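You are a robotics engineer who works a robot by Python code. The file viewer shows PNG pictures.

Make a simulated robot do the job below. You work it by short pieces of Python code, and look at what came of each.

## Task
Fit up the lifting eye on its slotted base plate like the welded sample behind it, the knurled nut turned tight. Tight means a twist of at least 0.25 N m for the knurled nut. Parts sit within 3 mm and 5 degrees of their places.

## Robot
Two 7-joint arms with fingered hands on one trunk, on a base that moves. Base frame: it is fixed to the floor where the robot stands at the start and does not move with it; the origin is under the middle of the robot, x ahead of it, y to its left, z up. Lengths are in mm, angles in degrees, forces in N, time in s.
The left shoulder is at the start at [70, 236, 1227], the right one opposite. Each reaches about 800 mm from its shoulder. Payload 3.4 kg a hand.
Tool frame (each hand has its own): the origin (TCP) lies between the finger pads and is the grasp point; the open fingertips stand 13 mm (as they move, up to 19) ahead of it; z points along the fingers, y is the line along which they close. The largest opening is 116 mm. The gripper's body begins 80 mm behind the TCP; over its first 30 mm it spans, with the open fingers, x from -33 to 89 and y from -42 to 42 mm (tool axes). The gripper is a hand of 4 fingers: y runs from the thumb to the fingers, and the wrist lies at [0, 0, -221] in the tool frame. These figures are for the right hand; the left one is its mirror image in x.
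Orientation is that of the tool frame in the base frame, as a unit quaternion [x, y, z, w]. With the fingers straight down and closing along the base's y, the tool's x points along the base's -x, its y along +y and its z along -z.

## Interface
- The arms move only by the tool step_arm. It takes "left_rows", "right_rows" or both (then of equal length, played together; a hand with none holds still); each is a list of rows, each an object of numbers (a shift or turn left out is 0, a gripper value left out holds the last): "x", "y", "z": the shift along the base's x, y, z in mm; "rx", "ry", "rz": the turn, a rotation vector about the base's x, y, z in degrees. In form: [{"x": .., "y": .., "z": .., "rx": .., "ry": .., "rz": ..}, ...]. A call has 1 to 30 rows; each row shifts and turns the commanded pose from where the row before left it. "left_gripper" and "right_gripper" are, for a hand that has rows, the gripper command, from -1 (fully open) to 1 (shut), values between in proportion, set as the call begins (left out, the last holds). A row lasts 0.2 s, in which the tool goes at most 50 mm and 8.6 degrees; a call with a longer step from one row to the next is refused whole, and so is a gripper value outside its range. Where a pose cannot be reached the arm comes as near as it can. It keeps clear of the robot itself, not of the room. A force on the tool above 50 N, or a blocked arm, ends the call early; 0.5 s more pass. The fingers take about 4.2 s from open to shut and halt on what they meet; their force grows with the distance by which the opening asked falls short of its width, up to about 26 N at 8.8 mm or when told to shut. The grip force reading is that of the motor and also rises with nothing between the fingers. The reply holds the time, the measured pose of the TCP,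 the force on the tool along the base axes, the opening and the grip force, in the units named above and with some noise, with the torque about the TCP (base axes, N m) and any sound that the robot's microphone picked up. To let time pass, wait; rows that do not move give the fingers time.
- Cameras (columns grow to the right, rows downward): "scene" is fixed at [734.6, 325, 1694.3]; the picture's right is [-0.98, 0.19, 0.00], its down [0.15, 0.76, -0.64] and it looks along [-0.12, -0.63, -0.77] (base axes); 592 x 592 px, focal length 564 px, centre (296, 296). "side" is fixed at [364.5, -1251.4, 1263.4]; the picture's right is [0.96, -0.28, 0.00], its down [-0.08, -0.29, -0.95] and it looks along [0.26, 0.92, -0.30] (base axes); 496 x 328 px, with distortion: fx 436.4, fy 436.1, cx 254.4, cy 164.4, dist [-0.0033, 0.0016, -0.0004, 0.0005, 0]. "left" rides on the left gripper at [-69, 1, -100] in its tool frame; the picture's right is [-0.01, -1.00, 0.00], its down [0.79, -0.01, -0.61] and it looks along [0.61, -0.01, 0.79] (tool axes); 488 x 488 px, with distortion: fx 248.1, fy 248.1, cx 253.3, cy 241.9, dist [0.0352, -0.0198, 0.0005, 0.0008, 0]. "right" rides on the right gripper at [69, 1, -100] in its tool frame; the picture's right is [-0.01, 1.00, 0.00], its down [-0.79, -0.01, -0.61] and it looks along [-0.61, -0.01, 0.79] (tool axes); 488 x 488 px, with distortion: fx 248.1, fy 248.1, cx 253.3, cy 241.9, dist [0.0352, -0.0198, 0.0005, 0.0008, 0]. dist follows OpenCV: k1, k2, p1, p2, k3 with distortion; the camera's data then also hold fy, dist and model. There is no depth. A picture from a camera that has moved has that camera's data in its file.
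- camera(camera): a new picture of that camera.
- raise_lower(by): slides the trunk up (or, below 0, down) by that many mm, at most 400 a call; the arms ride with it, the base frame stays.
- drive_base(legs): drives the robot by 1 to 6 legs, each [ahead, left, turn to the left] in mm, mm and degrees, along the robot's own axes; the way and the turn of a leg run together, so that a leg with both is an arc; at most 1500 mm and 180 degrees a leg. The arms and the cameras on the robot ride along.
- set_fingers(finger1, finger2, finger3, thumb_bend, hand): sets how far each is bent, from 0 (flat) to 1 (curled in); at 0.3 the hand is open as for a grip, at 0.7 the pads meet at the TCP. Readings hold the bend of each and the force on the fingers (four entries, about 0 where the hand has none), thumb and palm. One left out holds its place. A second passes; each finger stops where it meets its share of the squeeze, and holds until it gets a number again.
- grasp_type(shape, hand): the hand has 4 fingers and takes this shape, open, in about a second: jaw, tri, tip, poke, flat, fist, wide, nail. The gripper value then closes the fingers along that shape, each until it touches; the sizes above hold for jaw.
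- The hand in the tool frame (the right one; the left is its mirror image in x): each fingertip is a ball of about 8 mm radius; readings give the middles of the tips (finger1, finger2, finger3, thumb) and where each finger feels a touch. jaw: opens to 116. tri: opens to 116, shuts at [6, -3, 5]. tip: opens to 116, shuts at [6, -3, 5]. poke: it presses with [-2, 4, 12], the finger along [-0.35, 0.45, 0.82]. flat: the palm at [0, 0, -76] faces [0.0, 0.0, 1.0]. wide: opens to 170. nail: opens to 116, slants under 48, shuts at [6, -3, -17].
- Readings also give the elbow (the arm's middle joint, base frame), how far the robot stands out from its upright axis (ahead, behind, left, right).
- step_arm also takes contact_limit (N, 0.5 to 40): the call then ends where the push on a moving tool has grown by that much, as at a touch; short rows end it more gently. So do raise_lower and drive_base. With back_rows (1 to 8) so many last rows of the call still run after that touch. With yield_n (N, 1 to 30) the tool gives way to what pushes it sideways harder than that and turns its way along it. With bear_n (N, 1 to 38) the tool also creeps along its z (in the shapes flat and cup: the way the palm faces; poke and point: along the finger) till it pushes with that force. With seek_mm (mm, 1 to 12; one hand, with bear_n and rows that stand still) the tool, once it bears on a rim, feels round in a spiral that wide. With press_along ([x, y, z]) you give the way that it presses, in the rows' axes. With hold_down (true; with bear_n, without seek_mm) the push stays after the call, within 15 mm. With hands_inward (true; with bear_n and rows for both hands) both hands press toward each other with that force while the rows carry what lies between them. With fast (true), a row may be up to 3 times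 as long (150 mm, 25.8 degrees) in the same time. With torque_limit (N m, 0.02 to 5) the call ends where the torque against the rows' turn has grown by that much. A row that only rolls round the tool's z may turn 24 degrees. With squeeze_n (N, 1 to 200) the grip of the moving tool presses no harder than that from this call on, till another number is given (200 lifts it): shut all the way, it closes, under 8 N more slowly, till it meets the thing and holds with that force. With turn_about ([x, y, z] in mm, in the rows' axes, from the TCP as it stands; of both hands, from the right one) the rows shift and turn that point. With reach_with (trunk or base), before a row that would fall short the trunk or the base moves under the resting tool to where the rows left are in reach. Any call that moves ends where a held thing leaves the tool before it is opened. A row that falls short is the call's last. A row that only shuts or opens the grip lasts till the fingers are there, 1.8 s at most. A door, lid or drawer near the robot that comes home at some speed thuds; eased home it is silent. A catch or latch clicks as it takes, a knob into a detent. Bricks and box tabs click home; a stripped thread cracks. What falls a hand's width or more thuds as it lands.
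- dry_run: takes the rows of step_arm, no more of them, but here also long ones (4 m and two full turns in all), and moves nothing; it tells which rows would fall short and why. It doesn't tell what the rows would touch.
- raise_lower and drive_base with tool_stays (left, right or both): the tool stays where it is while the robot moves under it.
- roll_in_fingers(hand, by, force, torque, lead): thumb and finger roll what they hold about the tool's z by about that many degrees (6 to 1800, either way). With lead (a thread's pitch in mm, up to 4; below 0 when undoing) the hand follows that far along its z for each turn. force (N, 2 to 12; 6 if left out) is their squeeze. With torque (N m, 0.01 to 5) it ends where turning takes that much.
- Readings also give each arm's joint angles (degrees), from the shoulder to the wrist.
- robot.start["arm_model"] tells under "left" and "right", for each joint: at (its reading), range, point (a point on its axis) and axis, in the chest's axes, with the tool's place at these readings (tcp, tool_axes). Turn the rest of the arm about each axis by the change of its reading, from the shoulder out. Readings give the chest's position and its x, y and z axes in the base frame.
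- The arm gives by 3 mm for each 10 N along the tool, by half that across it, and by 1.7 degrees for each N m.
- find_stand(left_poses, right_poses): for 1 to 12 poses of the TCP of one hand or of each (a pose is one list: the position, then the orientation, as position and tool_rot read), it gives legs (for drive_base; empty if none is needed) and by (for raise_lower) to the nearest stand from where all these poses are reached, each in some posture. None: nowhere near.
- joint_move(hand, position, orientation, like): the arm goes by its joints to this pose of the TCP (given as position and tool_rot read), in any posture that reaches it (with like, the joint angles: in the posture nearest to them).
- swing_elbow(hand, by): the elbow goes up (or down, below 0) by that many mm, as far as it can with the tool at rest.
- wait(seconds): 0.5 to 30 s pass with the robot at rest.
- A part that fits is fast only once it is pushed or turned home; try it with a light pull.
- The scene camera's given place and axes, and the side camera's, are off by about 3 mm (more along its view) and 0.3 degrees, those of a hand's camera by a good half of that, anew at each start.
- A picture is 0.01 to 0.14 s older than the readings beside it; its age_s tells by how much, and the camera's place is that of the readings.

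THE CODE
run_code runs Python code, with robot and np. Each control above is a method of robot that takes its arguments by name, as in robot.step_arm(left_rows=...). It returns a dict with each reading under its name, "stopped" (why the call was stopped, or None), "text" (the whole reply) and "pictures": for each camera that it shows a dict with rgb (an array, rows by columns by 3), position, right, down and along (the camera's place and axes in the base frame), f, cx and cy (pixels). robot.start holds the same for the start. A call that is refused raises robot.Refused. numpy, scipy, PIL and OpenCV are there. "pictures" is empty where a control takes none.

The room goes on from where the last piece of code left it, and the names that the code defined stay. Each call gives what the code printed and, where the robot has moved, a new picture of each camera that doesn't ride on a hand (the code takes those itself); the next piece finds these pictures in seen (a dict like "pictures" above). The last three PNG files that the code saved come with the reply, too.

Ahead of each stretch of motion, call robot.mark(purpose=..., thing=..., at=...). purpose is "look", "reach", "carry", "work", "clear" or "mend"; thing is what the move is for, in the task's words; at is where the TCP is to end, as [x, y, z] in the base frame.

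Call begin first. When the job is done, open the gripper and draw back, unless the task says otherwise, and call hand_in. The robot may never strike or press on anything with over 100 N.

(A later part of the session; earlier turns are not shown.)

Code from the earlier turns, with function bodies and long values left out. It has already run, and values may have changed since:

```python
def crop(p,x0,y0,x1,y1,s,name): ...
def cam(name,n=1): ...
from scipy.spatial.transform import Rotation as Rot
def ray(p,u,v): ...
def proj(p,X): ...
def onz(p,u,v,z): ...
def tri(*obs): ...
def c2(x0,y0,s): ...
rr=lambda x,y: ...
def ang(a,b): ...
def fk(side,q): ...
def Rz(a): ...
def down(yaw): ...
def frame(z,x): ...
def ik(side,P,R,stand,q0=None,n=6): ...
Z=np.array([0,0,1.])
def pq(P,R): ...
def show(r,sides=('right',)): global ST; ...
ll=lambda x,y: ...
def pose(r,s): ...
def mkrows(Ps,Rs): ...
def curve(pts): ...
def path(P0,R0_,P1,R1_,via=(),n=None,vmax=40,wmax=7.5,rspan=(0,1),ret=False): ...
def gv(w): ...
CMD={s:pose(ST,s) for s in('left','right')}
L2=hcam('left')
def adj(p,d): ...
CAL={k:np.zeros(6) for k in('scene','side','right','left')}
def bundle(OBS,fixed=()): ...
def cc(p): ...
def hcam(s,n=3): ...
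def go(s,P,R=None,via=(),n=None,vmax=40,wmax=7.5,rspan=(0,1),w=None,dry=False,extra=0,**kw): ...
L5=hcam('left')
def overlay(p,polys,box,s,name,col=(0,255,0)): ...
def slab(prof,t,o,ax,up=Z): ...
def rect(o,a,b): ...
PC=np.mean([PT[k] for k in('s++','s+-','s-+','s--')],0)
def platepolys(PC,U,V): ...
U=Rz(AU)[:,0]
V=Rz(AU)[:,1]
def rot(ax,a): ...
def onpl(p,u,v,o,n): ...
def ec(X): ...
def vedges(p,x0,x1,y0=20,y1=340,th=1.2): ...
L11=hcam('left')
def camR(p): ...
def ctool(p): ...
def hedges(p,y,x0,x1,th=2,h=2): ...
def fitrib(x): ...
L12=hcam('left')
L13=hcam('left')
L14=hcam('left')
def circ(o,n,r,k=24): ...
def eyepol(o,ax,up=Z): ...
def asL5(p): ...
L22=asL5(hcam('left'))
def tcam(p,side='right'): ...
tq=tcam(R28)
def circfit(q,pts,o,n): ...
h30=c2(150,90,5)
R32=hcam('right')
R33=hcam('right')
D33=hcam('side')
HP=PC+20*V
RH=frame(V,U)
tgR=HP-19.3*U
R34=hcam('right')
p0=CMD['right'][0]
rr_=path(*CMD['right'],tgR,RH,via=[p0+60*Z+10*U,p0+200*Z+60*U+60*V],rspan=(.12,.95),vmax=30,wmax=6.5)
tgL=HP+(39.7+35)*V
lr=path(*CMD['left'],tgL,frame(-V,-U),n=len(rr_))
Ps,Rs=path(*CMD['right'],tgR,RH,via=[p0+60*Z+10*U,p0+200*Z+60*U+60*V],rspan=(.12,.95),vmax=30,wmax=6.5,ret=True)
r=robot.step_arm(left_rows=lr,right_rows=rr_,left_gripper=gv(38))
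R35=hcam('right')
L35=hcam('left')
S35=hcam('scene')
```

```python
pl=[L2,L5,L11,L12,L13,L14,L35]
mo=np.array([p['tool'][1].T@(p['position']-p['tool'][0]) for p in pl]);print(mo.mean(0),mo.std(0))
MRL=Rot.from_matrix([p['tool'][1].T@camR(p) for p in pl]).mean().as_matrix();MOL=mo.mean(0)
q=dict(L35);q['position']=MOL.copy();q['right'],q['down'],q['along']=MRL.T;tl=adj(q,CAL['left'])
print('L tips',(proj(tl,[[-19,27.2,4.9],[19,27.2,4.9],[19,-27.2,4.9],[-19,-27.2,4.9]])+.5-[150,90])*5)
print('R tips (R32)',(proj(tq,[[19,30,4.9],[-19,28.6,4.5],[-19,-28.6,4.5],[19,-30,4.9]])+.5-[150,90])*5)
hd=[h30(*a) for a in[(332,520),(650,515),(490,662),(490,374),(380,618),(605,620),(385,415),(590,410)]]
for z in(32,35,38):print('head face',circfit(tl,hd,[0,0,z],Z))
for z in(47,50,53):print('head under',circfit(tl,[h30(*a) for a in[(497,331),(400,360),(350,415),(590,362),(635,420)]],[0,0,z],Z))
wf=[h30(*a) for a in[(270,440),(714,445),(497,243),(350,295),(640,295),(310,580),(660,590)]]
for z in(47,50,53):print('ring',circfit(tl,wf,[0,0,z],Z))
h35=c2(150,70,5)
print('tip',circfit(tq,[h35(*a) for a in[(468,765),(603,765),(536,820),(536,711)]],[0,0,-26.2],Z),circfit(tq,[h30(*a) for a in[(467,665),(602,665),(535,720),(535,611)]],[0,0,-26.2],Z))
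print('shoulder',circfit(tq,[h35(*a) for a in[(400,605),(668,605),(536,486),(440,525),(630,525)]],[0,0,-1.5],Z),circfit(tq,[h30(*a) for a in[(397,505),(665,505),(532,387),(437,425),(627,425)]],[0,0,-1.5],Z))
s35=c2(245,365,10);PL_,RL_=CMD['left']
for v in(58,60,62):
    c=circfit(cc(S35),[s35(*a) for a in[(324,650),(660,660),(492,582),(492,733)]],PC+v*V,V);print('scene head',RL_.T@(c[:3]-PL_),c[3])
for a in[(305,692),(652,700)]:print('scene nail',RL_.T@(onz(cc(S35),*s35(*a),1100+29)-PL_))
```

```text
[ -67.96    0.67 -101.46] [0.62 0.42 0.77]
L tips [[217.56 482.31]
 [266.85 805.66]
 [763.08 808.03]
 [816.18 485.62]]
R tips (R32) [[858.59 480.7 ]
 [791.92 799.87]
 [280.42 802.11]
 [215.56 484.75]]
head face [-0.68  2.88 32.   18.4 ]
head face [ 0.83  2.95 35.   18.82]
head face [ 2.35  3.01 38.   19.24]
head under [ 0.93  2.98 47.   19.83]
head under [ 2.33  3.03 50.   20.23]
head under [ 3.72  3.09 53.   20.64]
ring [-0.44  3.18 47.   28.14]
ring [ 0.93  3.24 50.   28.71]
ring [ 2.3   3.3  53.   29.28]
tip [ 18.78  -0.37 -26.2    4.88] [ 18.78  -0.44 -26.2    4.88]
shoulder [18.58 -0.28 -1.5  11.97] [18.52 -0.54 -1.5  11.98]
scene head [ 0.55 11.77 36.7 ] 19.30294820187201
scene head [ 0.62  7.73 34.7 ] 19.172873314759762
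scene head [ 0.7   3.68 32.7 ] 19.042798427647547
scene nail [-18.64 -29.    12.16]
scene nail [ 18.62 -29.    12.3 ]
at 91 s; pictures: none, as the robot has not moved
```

```python
tg=CMD['left'][0]+RL_@[0.3,1.7,32.5]
robot.mark(purpose='reach',thing='head of the pin, with the left hand',at=tg.tolist())
r=go('left',tg,n=5)
R36=hcam('right');L36=hcam('left');S36=hcam('scene')
crop(R36,150,70,370,290,5,'a.png');crop(L36,150,90,370,310,5,'b.png');crop(S36,245,365,345,465,10,'c.png')
```

```text
t 92.5 stopped None
left P [680.5, 31.4, 1097.0] q [0.078, 0.704, -0.702, -0.076] F [-0.2, 0.4, 0.1] T [0.0, -0.03, -0.01] w 38.1 g 0.0
   ff [0.0, 0.0, 0.0, 0.0, 0.1, 0.0] tips [[-18.9, 27.0, 4.2], [19.0, 27.9, 4.7], [19.0, -26.8, 5.0], [-19.3, -27.3, 4.9]] j [48.3, 83.9, -70.3, 119.7, -1.9, 52.4, -111.2] el [525.1, 457.7, 1192.9]
   right_touch: [[19.6, 12.1, 4.2], -, -, [19.5, -12.1, 4.1]] | left joints allow a turn about the tool's z of: [60.0, -280.0]
   err [ 0.91 -0.12 -1.3 ] [ 0.14 -0.18  0.25]
at 93 s; pictures: scene, side, a.png, b.png, c.png
```

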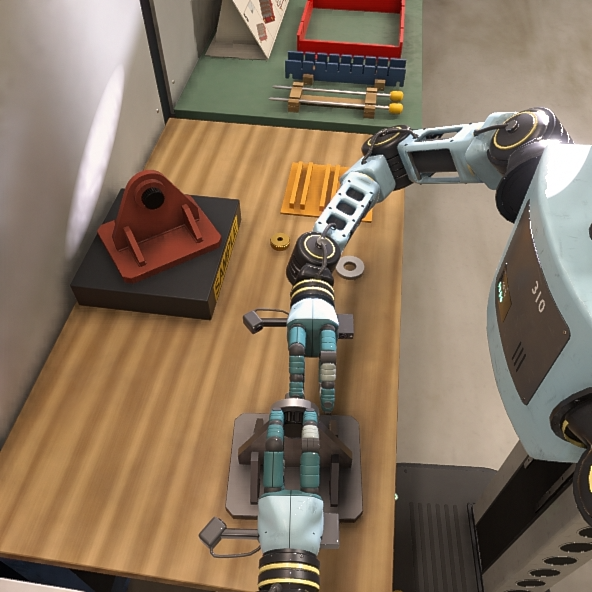

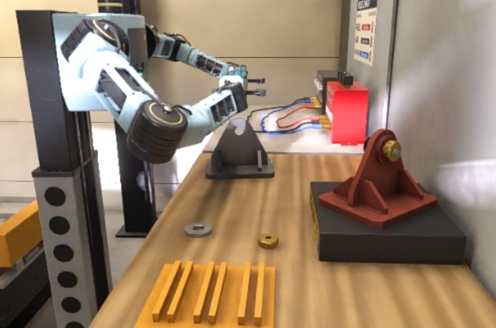

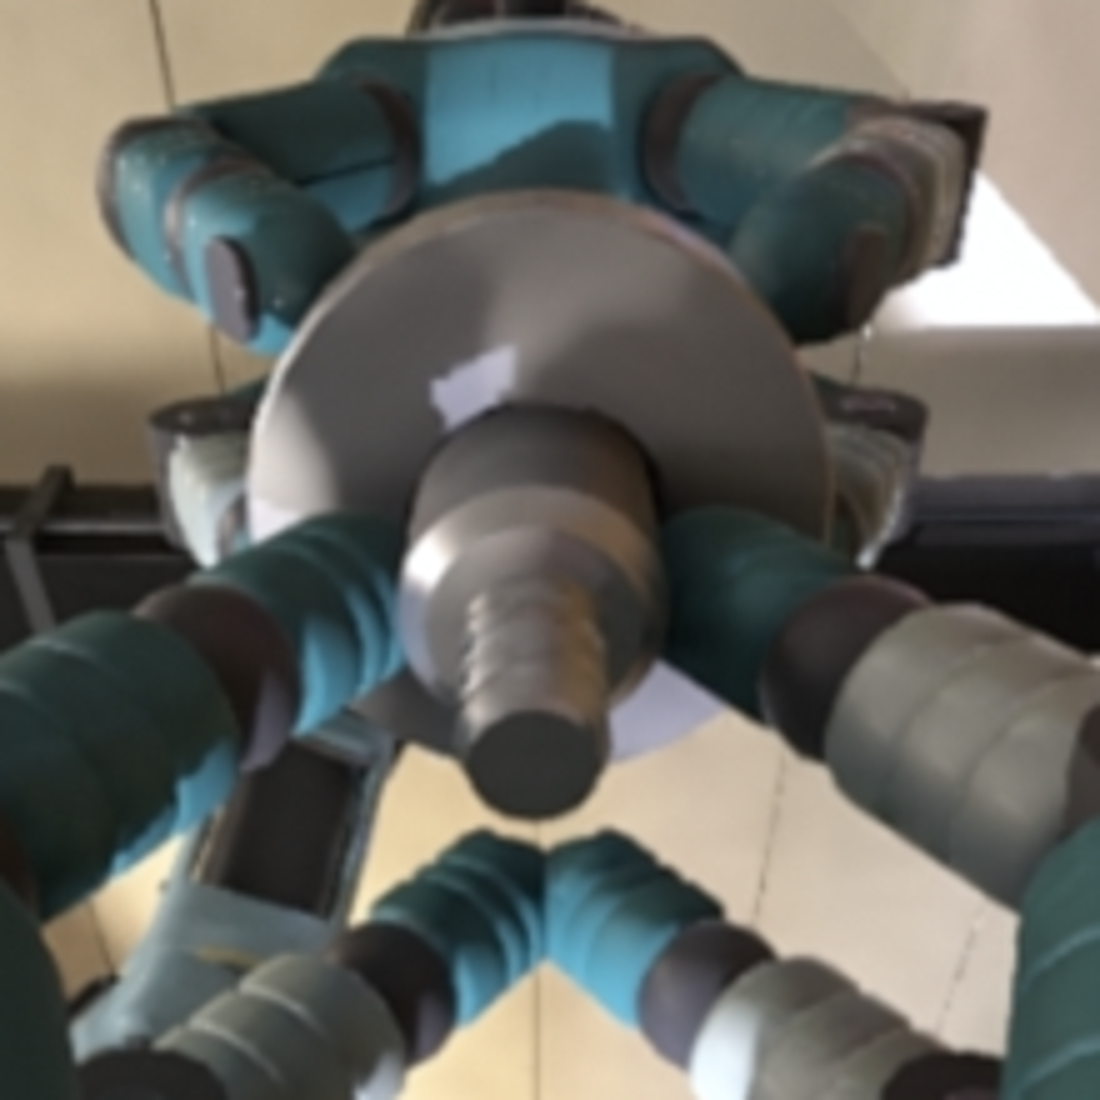

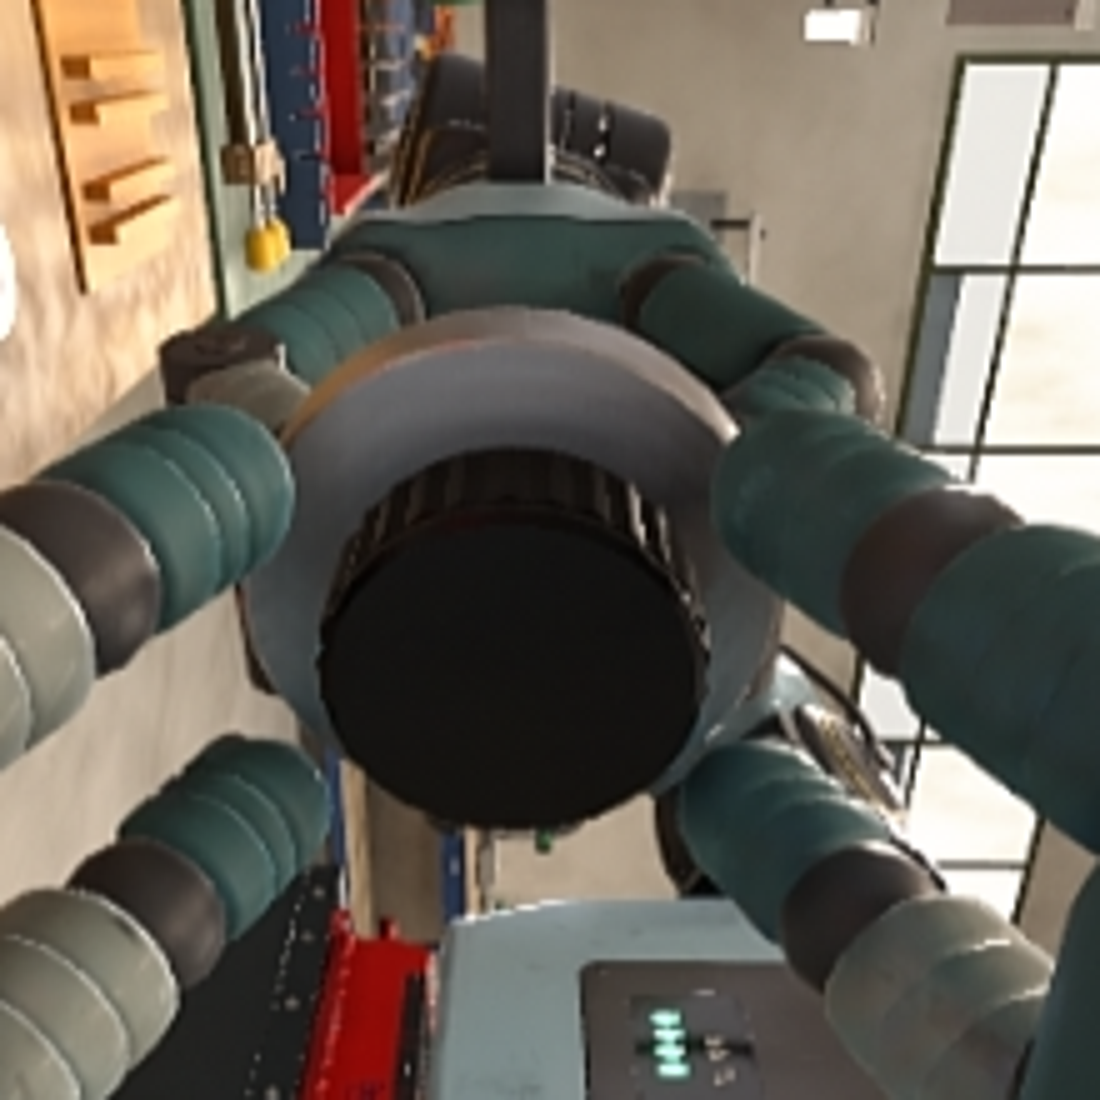

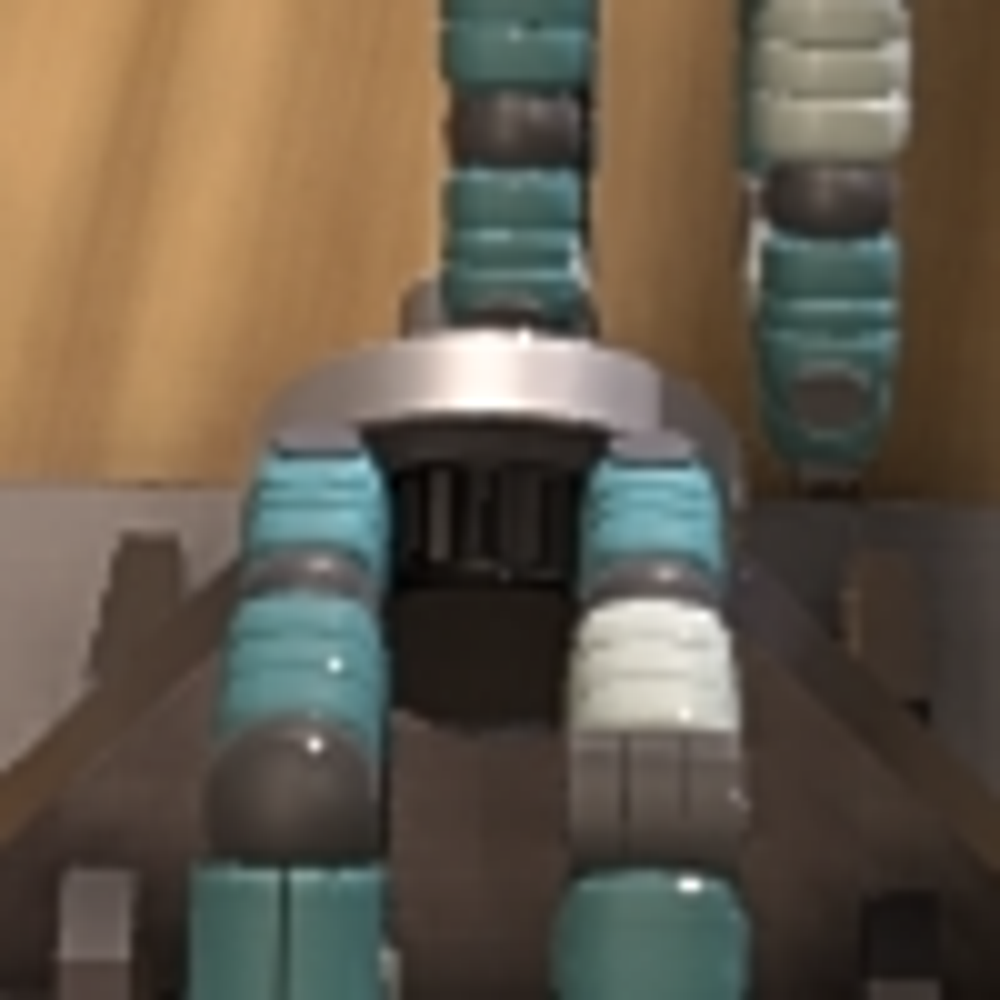

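```python
hd=[h30(*a) for a in[(318,670),(710,665),(513,830),(513,510),(380,782),(650,790),(380,562),(645,560)]]
for z in(0,2,4):print('head face',circfit(tl,hd,[0,0,z],Z))
for z in(14,16,18):print('head under',circfit(tl,[h30(*a) for a in[(515,446),(400,480),(350,540),(630,480),(675,535)]],[0,0,z],Z))
wf=[h30(*a) for a in[(244,590),(778,620),(510,343),(330,410),(700,415),(300,720),(735,712)]]
for z in(14,16,18):print('ring',circfit(tl,wf,[0,0,z],Z))
print('nails in right frame',[onz(tq,*h35(*a),z) for a in[(228,288),(868,283)] for z in(25,28)])
for z in(15,17):print('ring R',circfit(tq,[h35(*a) for a in[(248,490),(830,500),(540,200),(340,290),(740,290),(400,740),(690,730)]],[0,0,z],Z))
```

```text
head face [-0.11  0.01  0.   18.57]
head face [ 1.24  0.01  2.   18.94]
head face [ 2.59  0.01  4.   19.31]
head under [-0.11  0.19 14.   18.82]
head under [ 1.08  0.19 16.   19.15]
head under [ 2.26  0.19 18.   19.47]
ring [-0.41  0.31 14.   28.12]
ring [ 0.77  0.32 16.   28.61]
ring [ 1.94  0.32 18.   29.1 ]
nails in right frame [array([ 40.11, -29.35,  25.  ]), array([ 39.43, -30.01,  28.  ]), array([40.09, 31.72, 25.  ]), array([39.41, 32.49, 28.  ])]
ring R [19.9   0.26 15.   28.62]
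ring R [19.08  0.29 17.   29.1 ]
at 93 s; pictures: none, as the robot has not moved
```

```python
p0=CMD['left'][0];Ps=[p0,p0+RL_@[0,-.5,.3],p0+RL_@[0,-.9,.8],p0+RL_@[0,-.9,1.8],p0+RL_@[0,-.9,3.0]]
r=robot.step_arm(left_rows=mkrows(Ps,[RL_]*5),left_gripper=gv(24));show(r,('left','right'));CMD['left']=(Ps[-1],RL_)
L37=hcam('left');crop(L37,150,90,370,310,5,'a.png')
if max(r['left_finger forces'])<1.5:
    r=robot.step_arm(left_rows=[dict(x=0)]*3,left_gripper=1,squeeze_n=11);show(r,('left','right'))
L38=hcam('left');S38=hcam('scene');R38=hcam('right')
crop(R38,150,70,370,290,5,'a.png');crop(L38,150,90,370,310,5,'b.png');crop(S38,245,365,345,465,10,'c.png')
```

```text
t 94.4 stopped None
left P [678.1, 28.5, 1098.7] q [0.078, 0.704, -0.702, -0.076] F [0.4, 1.1, -0.3] T [-0.02, 0.0, 0.05] w 24.2 g 0.0
   ff [0.0, 0.0, 0.2, 0.1, 0.2, 0.0] tips [[-19.5, 20.2, 3.8], [18.8, 20.5, 5.2], [18.9, -20.1, 4.9], [-18.5, -20.1, 5.6]] j [48.4, 83.8, -70.2, 120.3, -2.0, 51.7, -111.0] el [528.0, 456.3, 1195.8]
right P [651.4, -5.7, 1099.0] q [0.703, -0.078, 0.076, -0.703] F [0.3, -0.5, -3.6] T [-0.1, 0.08, 0.01] w 13.3 g 14.8
   ff [15.4, 0.0, 0.0, 0.0, 11.3, 0.0] tips [[19.4, 17.2, 3.5], [-18.7, 7.7, 3.1], [-18.2, -4.5, 4.6], [18.3, -16.8, 3.4]] j [45.9, 44.0, -67.9, 121.2, -45.6, 23.7, -74.5] el [403.2, -454.0, 1083.3]
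   right_touch: [[20.3, 12.6, 5.6], -, -, [20.4, -12.4, 3.9]] | left joints allow a turn about the tool's z of: [60.0, -280.0]
t 95.5 stopped None
left P [679.0, 29.3, 1099.3] q [0.078, 0.704, -0.702, -0.076] F [-0.8, -0.1, -0.1] T [-0.01, -0.02, -0.01] w 18.0 g 11.5
   ff [10.1, 10.9, 10.8, 0.0, 10.0, 0.0] tips [[-19.0, 15.2, 4.5], [18.7, 15.1, 4.5], [18.7, -14.4, 4.2], [-19.3, -14.4, 3.8]] j [48.4, 83.7, -70.1, 120.3, -2.0, 51.6, -110.8] el [524.7, 456.2, 1193.5]
right P [651.6, -5.4, 1099.1] q [-0.702, 0.078, -0.076, 0.703] F [1.0, 0.3, -2.6] T [-0.04, 0.03, -0.01] w 13.3 g 14.0
   ff [14.8, 0.0, 0.1, 0.0, 11.4, 0.0] tips [[19.5, 17.2, 5.1], [-18.7, 7.7, 3.1], [-18.2, -4.5, 4.6], [18.3, -16.8, 3.4]] j [45.9, 43.9, -67.8, 121.1, -45.6, 23.7, -74.6] el [408.5, -452.4, 1079.1]
   left_mean force: [-0.18, 0.13, 0.18] | left_touch: [[-13.7, 11.5, 3.9], [14.0, 12.1, 4.4], [13.3, -12.4, 3.4], [-14.7, -12.1, 4.7]] | right_mean force: [0.09, 0.01, -4.06] | right_touch: [[19.8, 12.8, 4.8], -, -, [19.7, -12.0, 3.6]] | left joints allow a turn about the tool's z of: [60.0, -280.0]
at 96 s; pictures: scene, side, a.png, b.png, c.png
```

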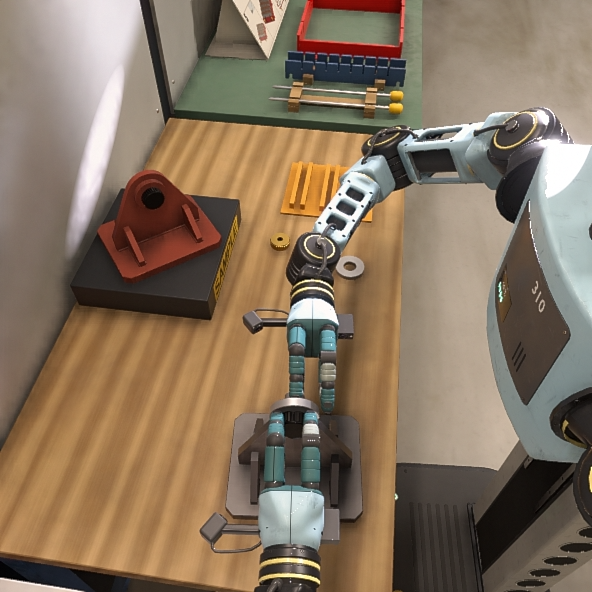

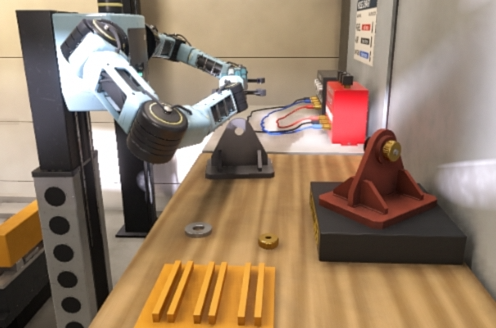

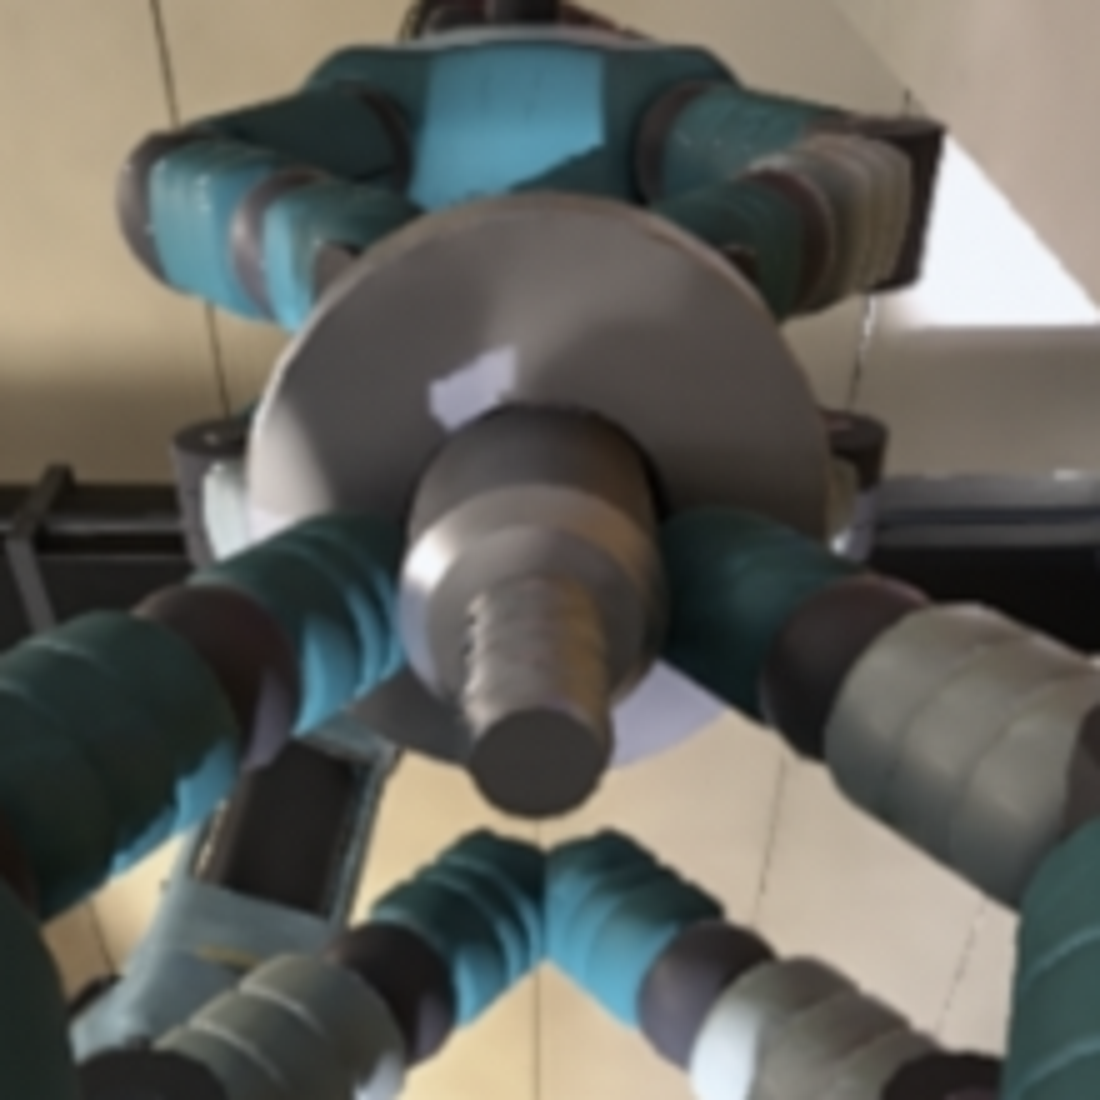

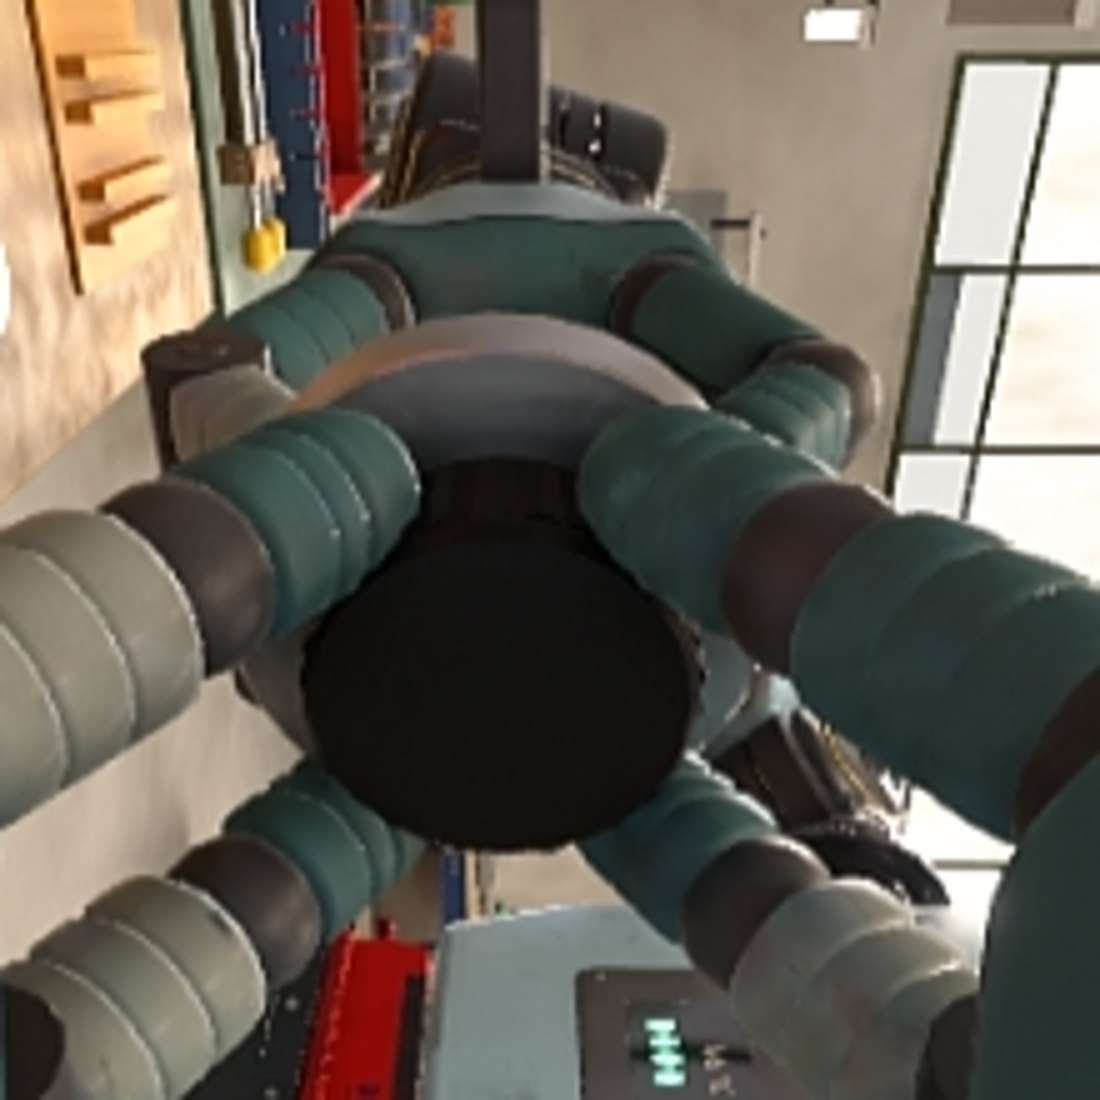

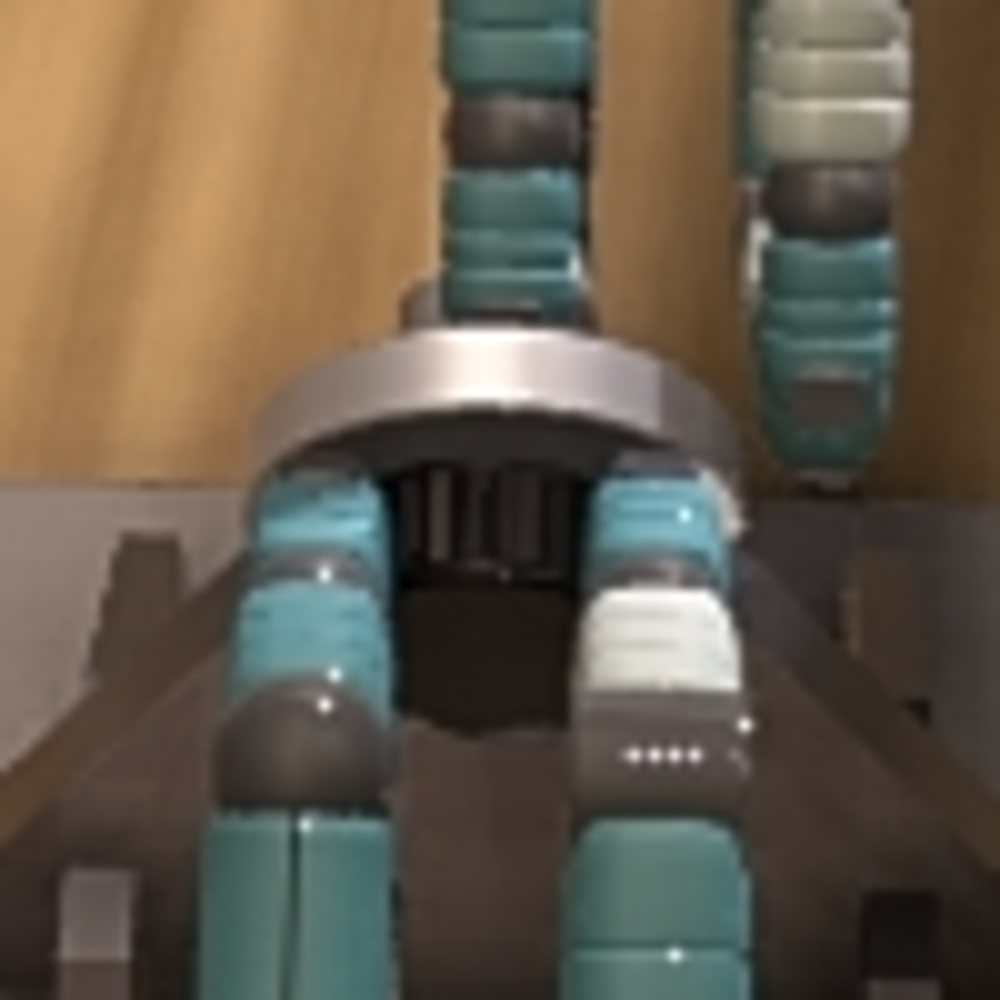

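```python
robot.mark(purpose='clear',thing='pin, handed to the left hand',at=(tgR-70*V).tolist())
r=robot.step_arm(right_rows=[dict(x=0)]*3,right_gripper=gv(25));show(r,('left','right'))
L39=hcam('left');S39=hcam('scene');R39=hcam('right')
crop(R39,150,70,370,290,5,'a.png');crop(L39,150,90,370,310,5,'b.png')
print('tip',circfit(tq,[h35(*a) for a in[(468,765),(603,765),(536,820),(536,711)]],[0,0,-26.2],Z))
l22=c2(30,0,4)
crop(L22,190,68,230,110,24,'c.png')
```

```text
t 96.9 stopped None
left P [678.4, 27.6, 1099.1] q [0.077, 0.705, -0.701, -0.076] F [0.3, 0.2, 0.5] T [0.06, -0.03, -0.03] w 17.8 g 11.3
   ff [11.5, 12.2, 10.0, 0.1, 9.9, 0.0] tips [[-19.0, 15.6, 4.3], [18.7, 15.1, 4.5], [18.7, -14.4, 4.2], [-19.3, -14.4, 3.8]] j [48.4, 83.7, -70.2, 120.3, -2.2, 51.6, -110.8] el [524.7, 456.2, 1193.5]
right P [651.9, -5.7, 1098.5] q [-0.702, 0.077, -0.076, 0.704] F [-0.4, -0.2, -0.1] T [0.0, -0.02, -0.02] w 25.6 g 0.1
   ff [0.1, 0.1, 0.1, 0.1, 0.1, 0.0] tips [[18.7, 20.2, 4.4], [-18.8, 19.5, 4.7], [-19.6, -19.5, 3.9], [18.9, -20.1, 4.1]] j [45.6, 43.9, -67.6, 121.0, -45.5, 23.9, -75.0] el [406.2, -453.2, 1082.9]
   left_mean force: [-0.06, 0.01, 0.13] | left_touch: [[-13.7, 13.3, 4.1], [14.3, 13.2, 3.8], [14.0, -12.1, 3.6], [-14.7, -11.6, 3.5]] | right_mean force: [-0.01, 0.05, -1.06] | right joints allow a turn about the tool's z of: [340.0, -110.0]
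tip [ 18.78  -0.37 -26.2    4.88]
at 97 s; pictures: scene, side, a.png, b.png, c.png
```

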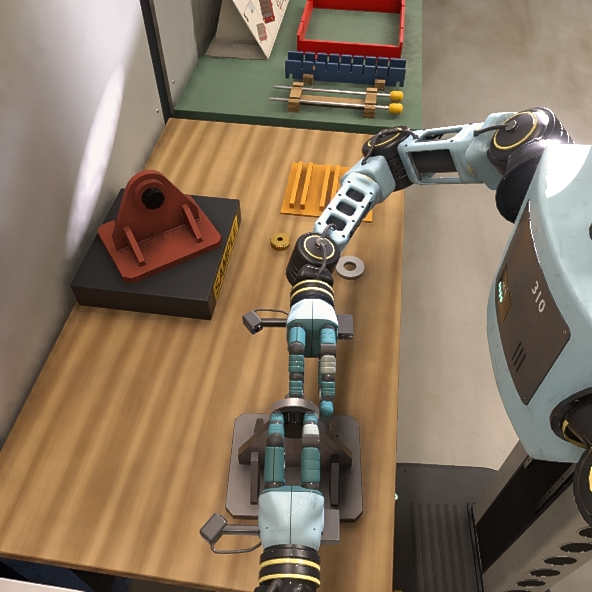

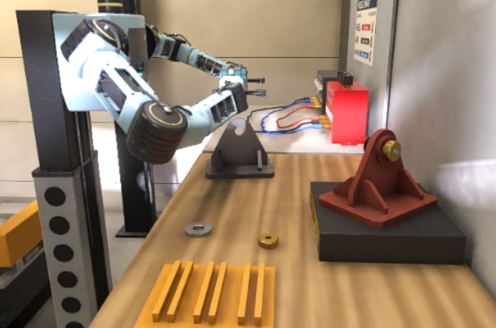

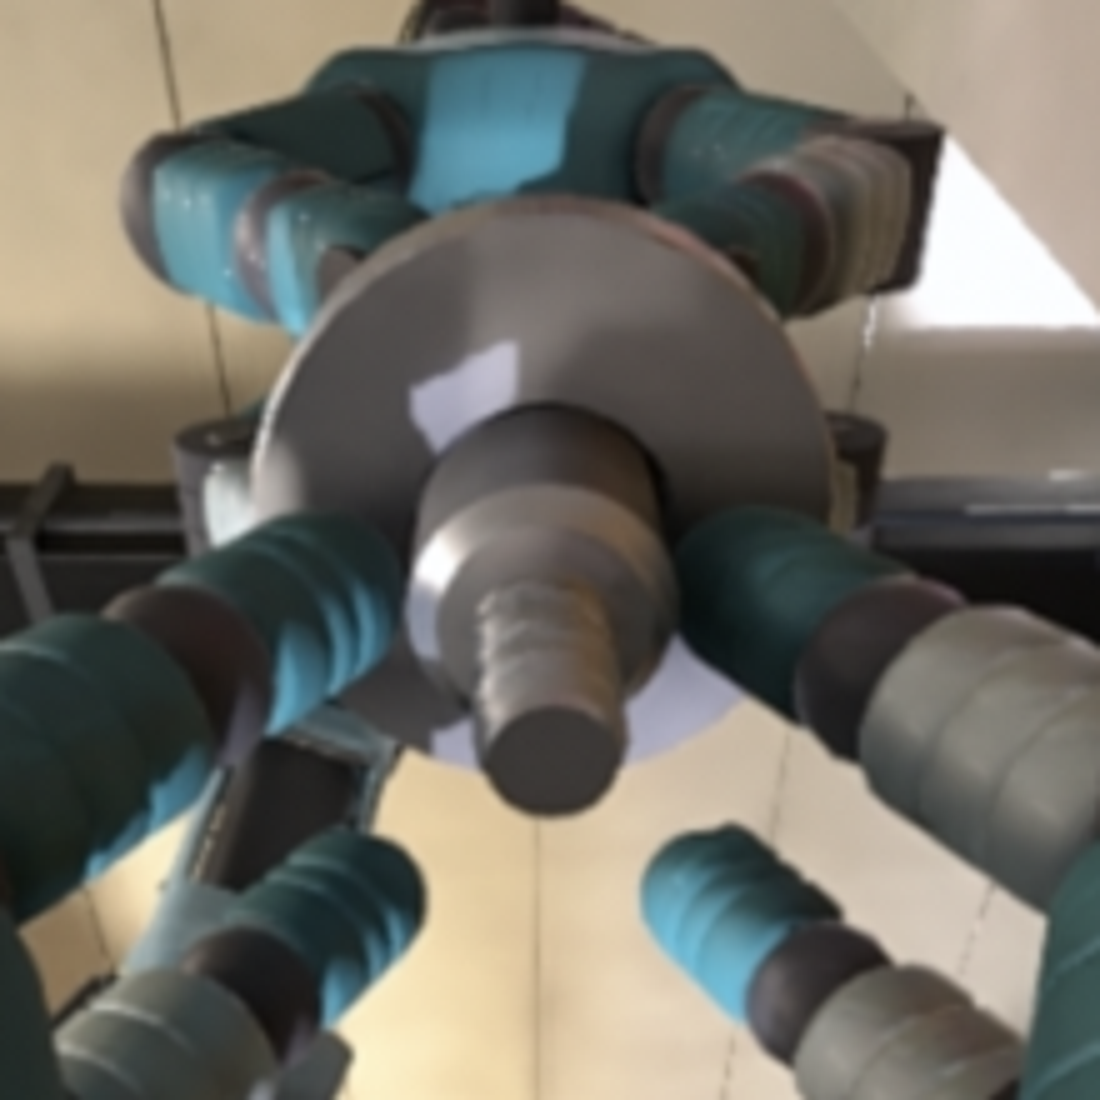

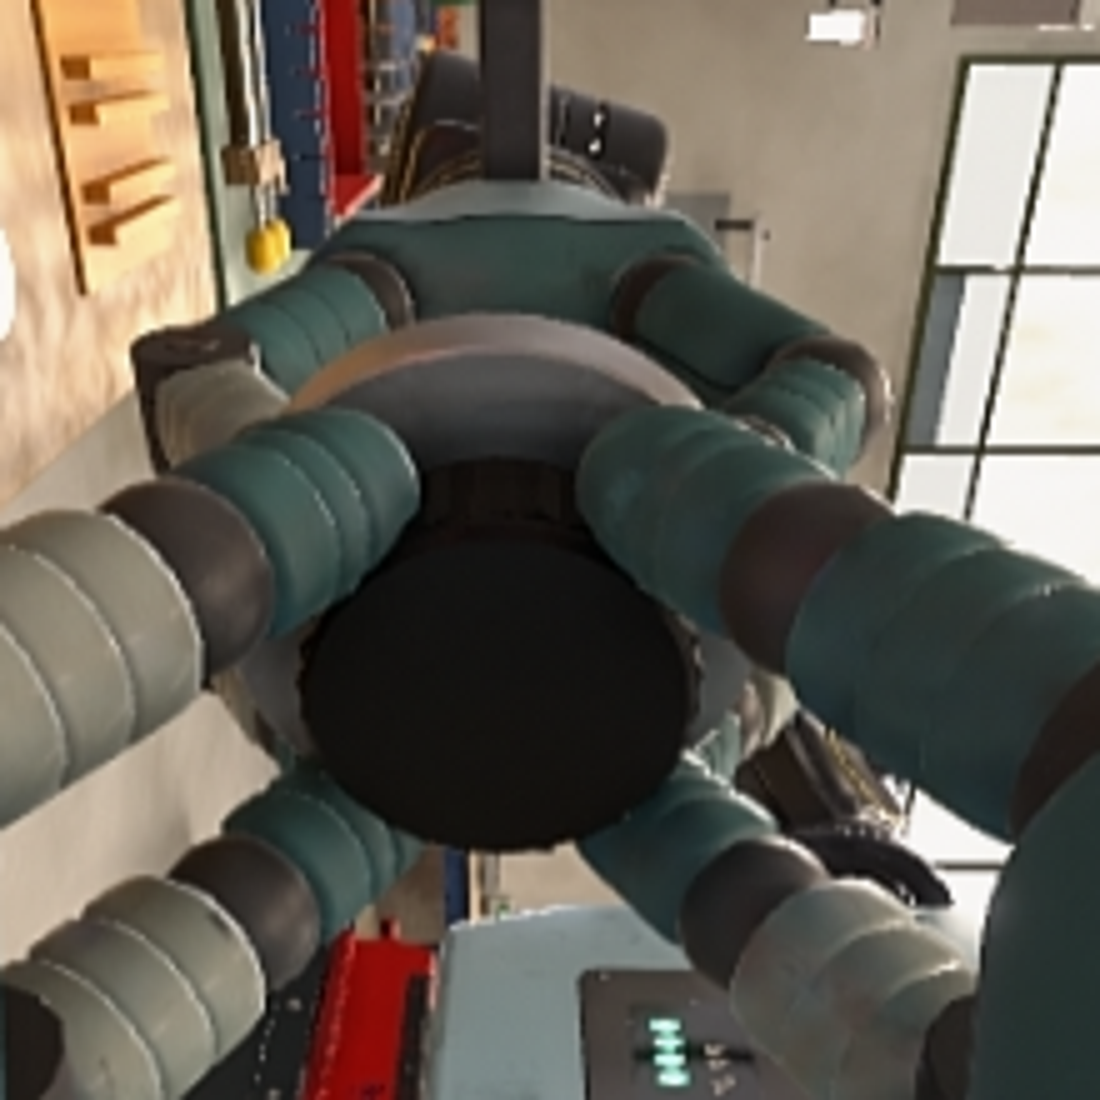

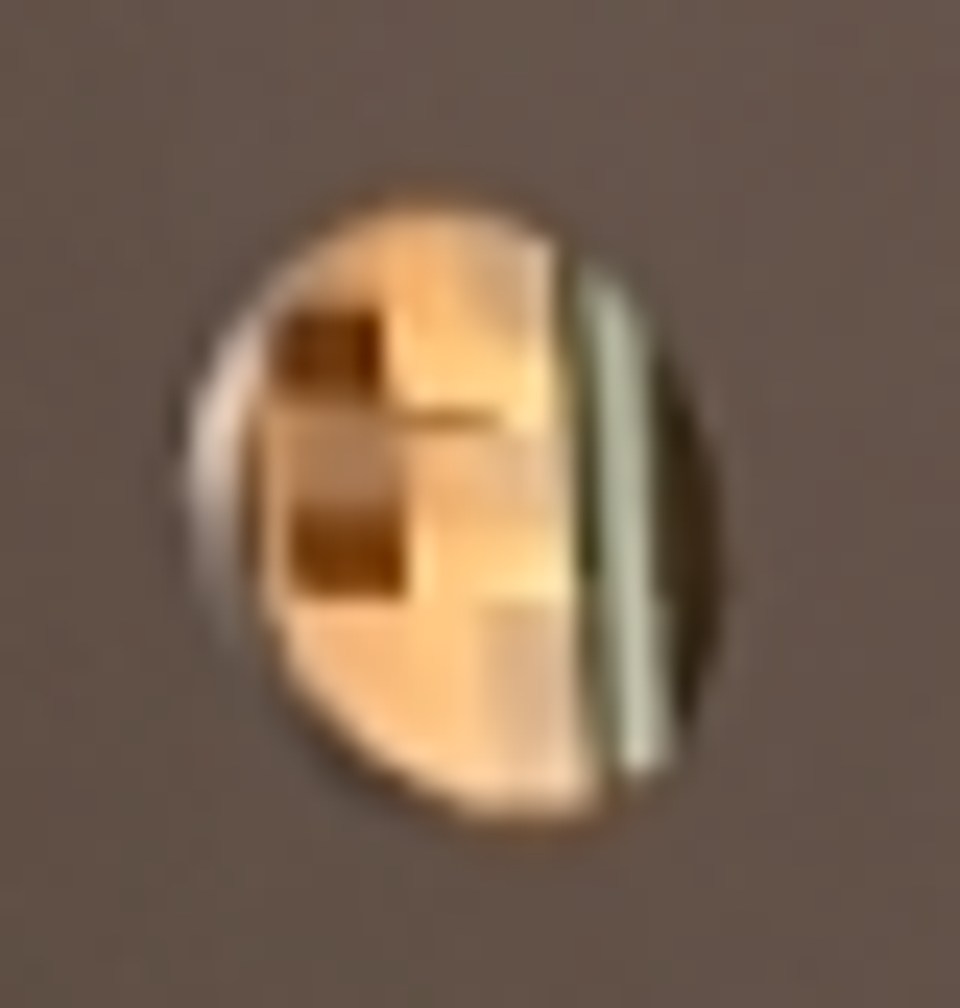

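```python
lh=c2(190,68,24)
hf=circfit(cc(L22),[lh(*a) for a in[(178,470),(430,195),(260,300),(560,235),(722,560),(660,345),(225,640),(680,760)]],PC+5.5*V,V)
print(hf,(hf[:3]-PC)@U)
H=hf[:3]-6*V
tgL=H+82*V+0.5*Z
robot.mark(purpose='carry',thing='pin with its ring, through the eye',at=(H+27.5*V).tolist())
p0=CMD['left'][0]
RL2=rot(U,-1.0)@RL_;print(RL2[:,2])
lr=[dict(x=0)]*2+path(*CMD['left'],tgL,RL2,via=[p0+45*V,tgL+25*V],n=10)
Ps,_=path(*CMD['left'],tgL,RL2,via=[p0+45*V,tgL+25*V],n=10,ret=True);print(np.c_[(Ps-PC)@V,Ps[:,2]].T)
mR=PC-110*V-30*U;mR[2]=1075;RM=rot(U,-25)@RH
rr_=path(*CMD['right'],mR,RM,via=[tgR-75*V],n=12,rspan=(.35,1))
Ps,_=path(*CMD['right'],mR,RM,via=[tgR-75*V],n=12,rspan=(.35,1),ret=True);print(np.c_[(Ps-PC)@V,Ps[:,2]].T)
r=robot.step_arm(left_rows=lr,right_rows=rr_,right_gripper=gv(58));show(r,('left','right'))
CMD['left']=(tgL,RL2);CMD['right']=(mR,RM)
L40=hcam('left');S40=hcam('scene');R40=hcam('right');D40=hcam('side')
overlay(L40,eyepol(H-107*Z,U),(100,20,420,340),3,'a.png');overlay(S40,[[H+100*V,H-30*V],circ(H+6*V,V,13)],(245,400,345,500),10,'b.png');overlay(R40,eyepol(H-107*Z,U),(200,40,480,260),4,'c.png')
print(L40['tool'][0]-tgL)
```

```text
[667.64 -23.91 969.73  12.84] 0.2839485008892415
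[-0.22 -0.98  0.02]
[[  59.2    66.06   79.23   94.37  102.16  105.07  105.29  103.54   97.67   88.19   81.5 ]
 [1099.2  1098.79 1095.04 1081.42 1062.43 1042.03 1021.41 1000.87  981.19  971.58  970.23]]
[[  20.     15.53    6.6    -6.78  -20.12  -33.41  -46.61  -59.69  -72.62  -85.34  -97.82 -105.98 -110.  ]
 [1100.   1099.98 1099.8  1099.16 1098.07 1096.49 1094.38 1091.72 1088.48 1084.62 1080.13 1076.78 1075.  ]]
t 100.9 stopped None
left P [684.0, 50.7, 969.8] q [-0.077, -0.699, 0.706, 0.077] F [-0.2, -0.8, -0.4] T [0.08, -0.03, 0.0] w 18.0 g 10.7
   ff [11.3, 12.2, 10.1, 0.0, 9.5, 0.0] tips [[-19.0, 15.6, 4.3], [18.7, 15.1, 4.5], [18.7, -14.4, 4.2], [-19.3, -14.4, 3.8]] j [40.2, 72.5, -79.9, 100.4, -1.3, 61.0, -129.8] el [545.4, 435.8, 1146.7]
right P [613.9, -129.2, 1073.9] q [0.838, -0.093, 0.058, -0.535] F [0.7, 0.5, 0.2] T [0.03, -0.03, 0.01] w 58.3 g 0.1
   ff [0.0, 0.0, 0.0, 0.0, 0.0, 0.0] tips [[18.1, 36.7, 4.9], [-18.7, 36.9, 5.3], [-19.4, -37.0, 4.5], [18.9, -37.4, 5.5]] j [57.4, 70.4, -67.4, 131.0, -53.7, 41.4, -57.2] el [328.0, -514.1, 1172.1]
   left_touch: [[-14.3, 13.4, 3.9], [14.2, 13.6, 4.2], [14.3, -12.3, 4.3], [-14.9, -12.0, 3.7]] | left joints allow a turn about the tool's z of: [50.0, -320.0] | right joints allow a turn about the tool's z of: [270.0, -120.0]
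[-0.42  0.49 -0.43]
at 101 s; pictures: scene, side, a.png, b.png, c.png
```

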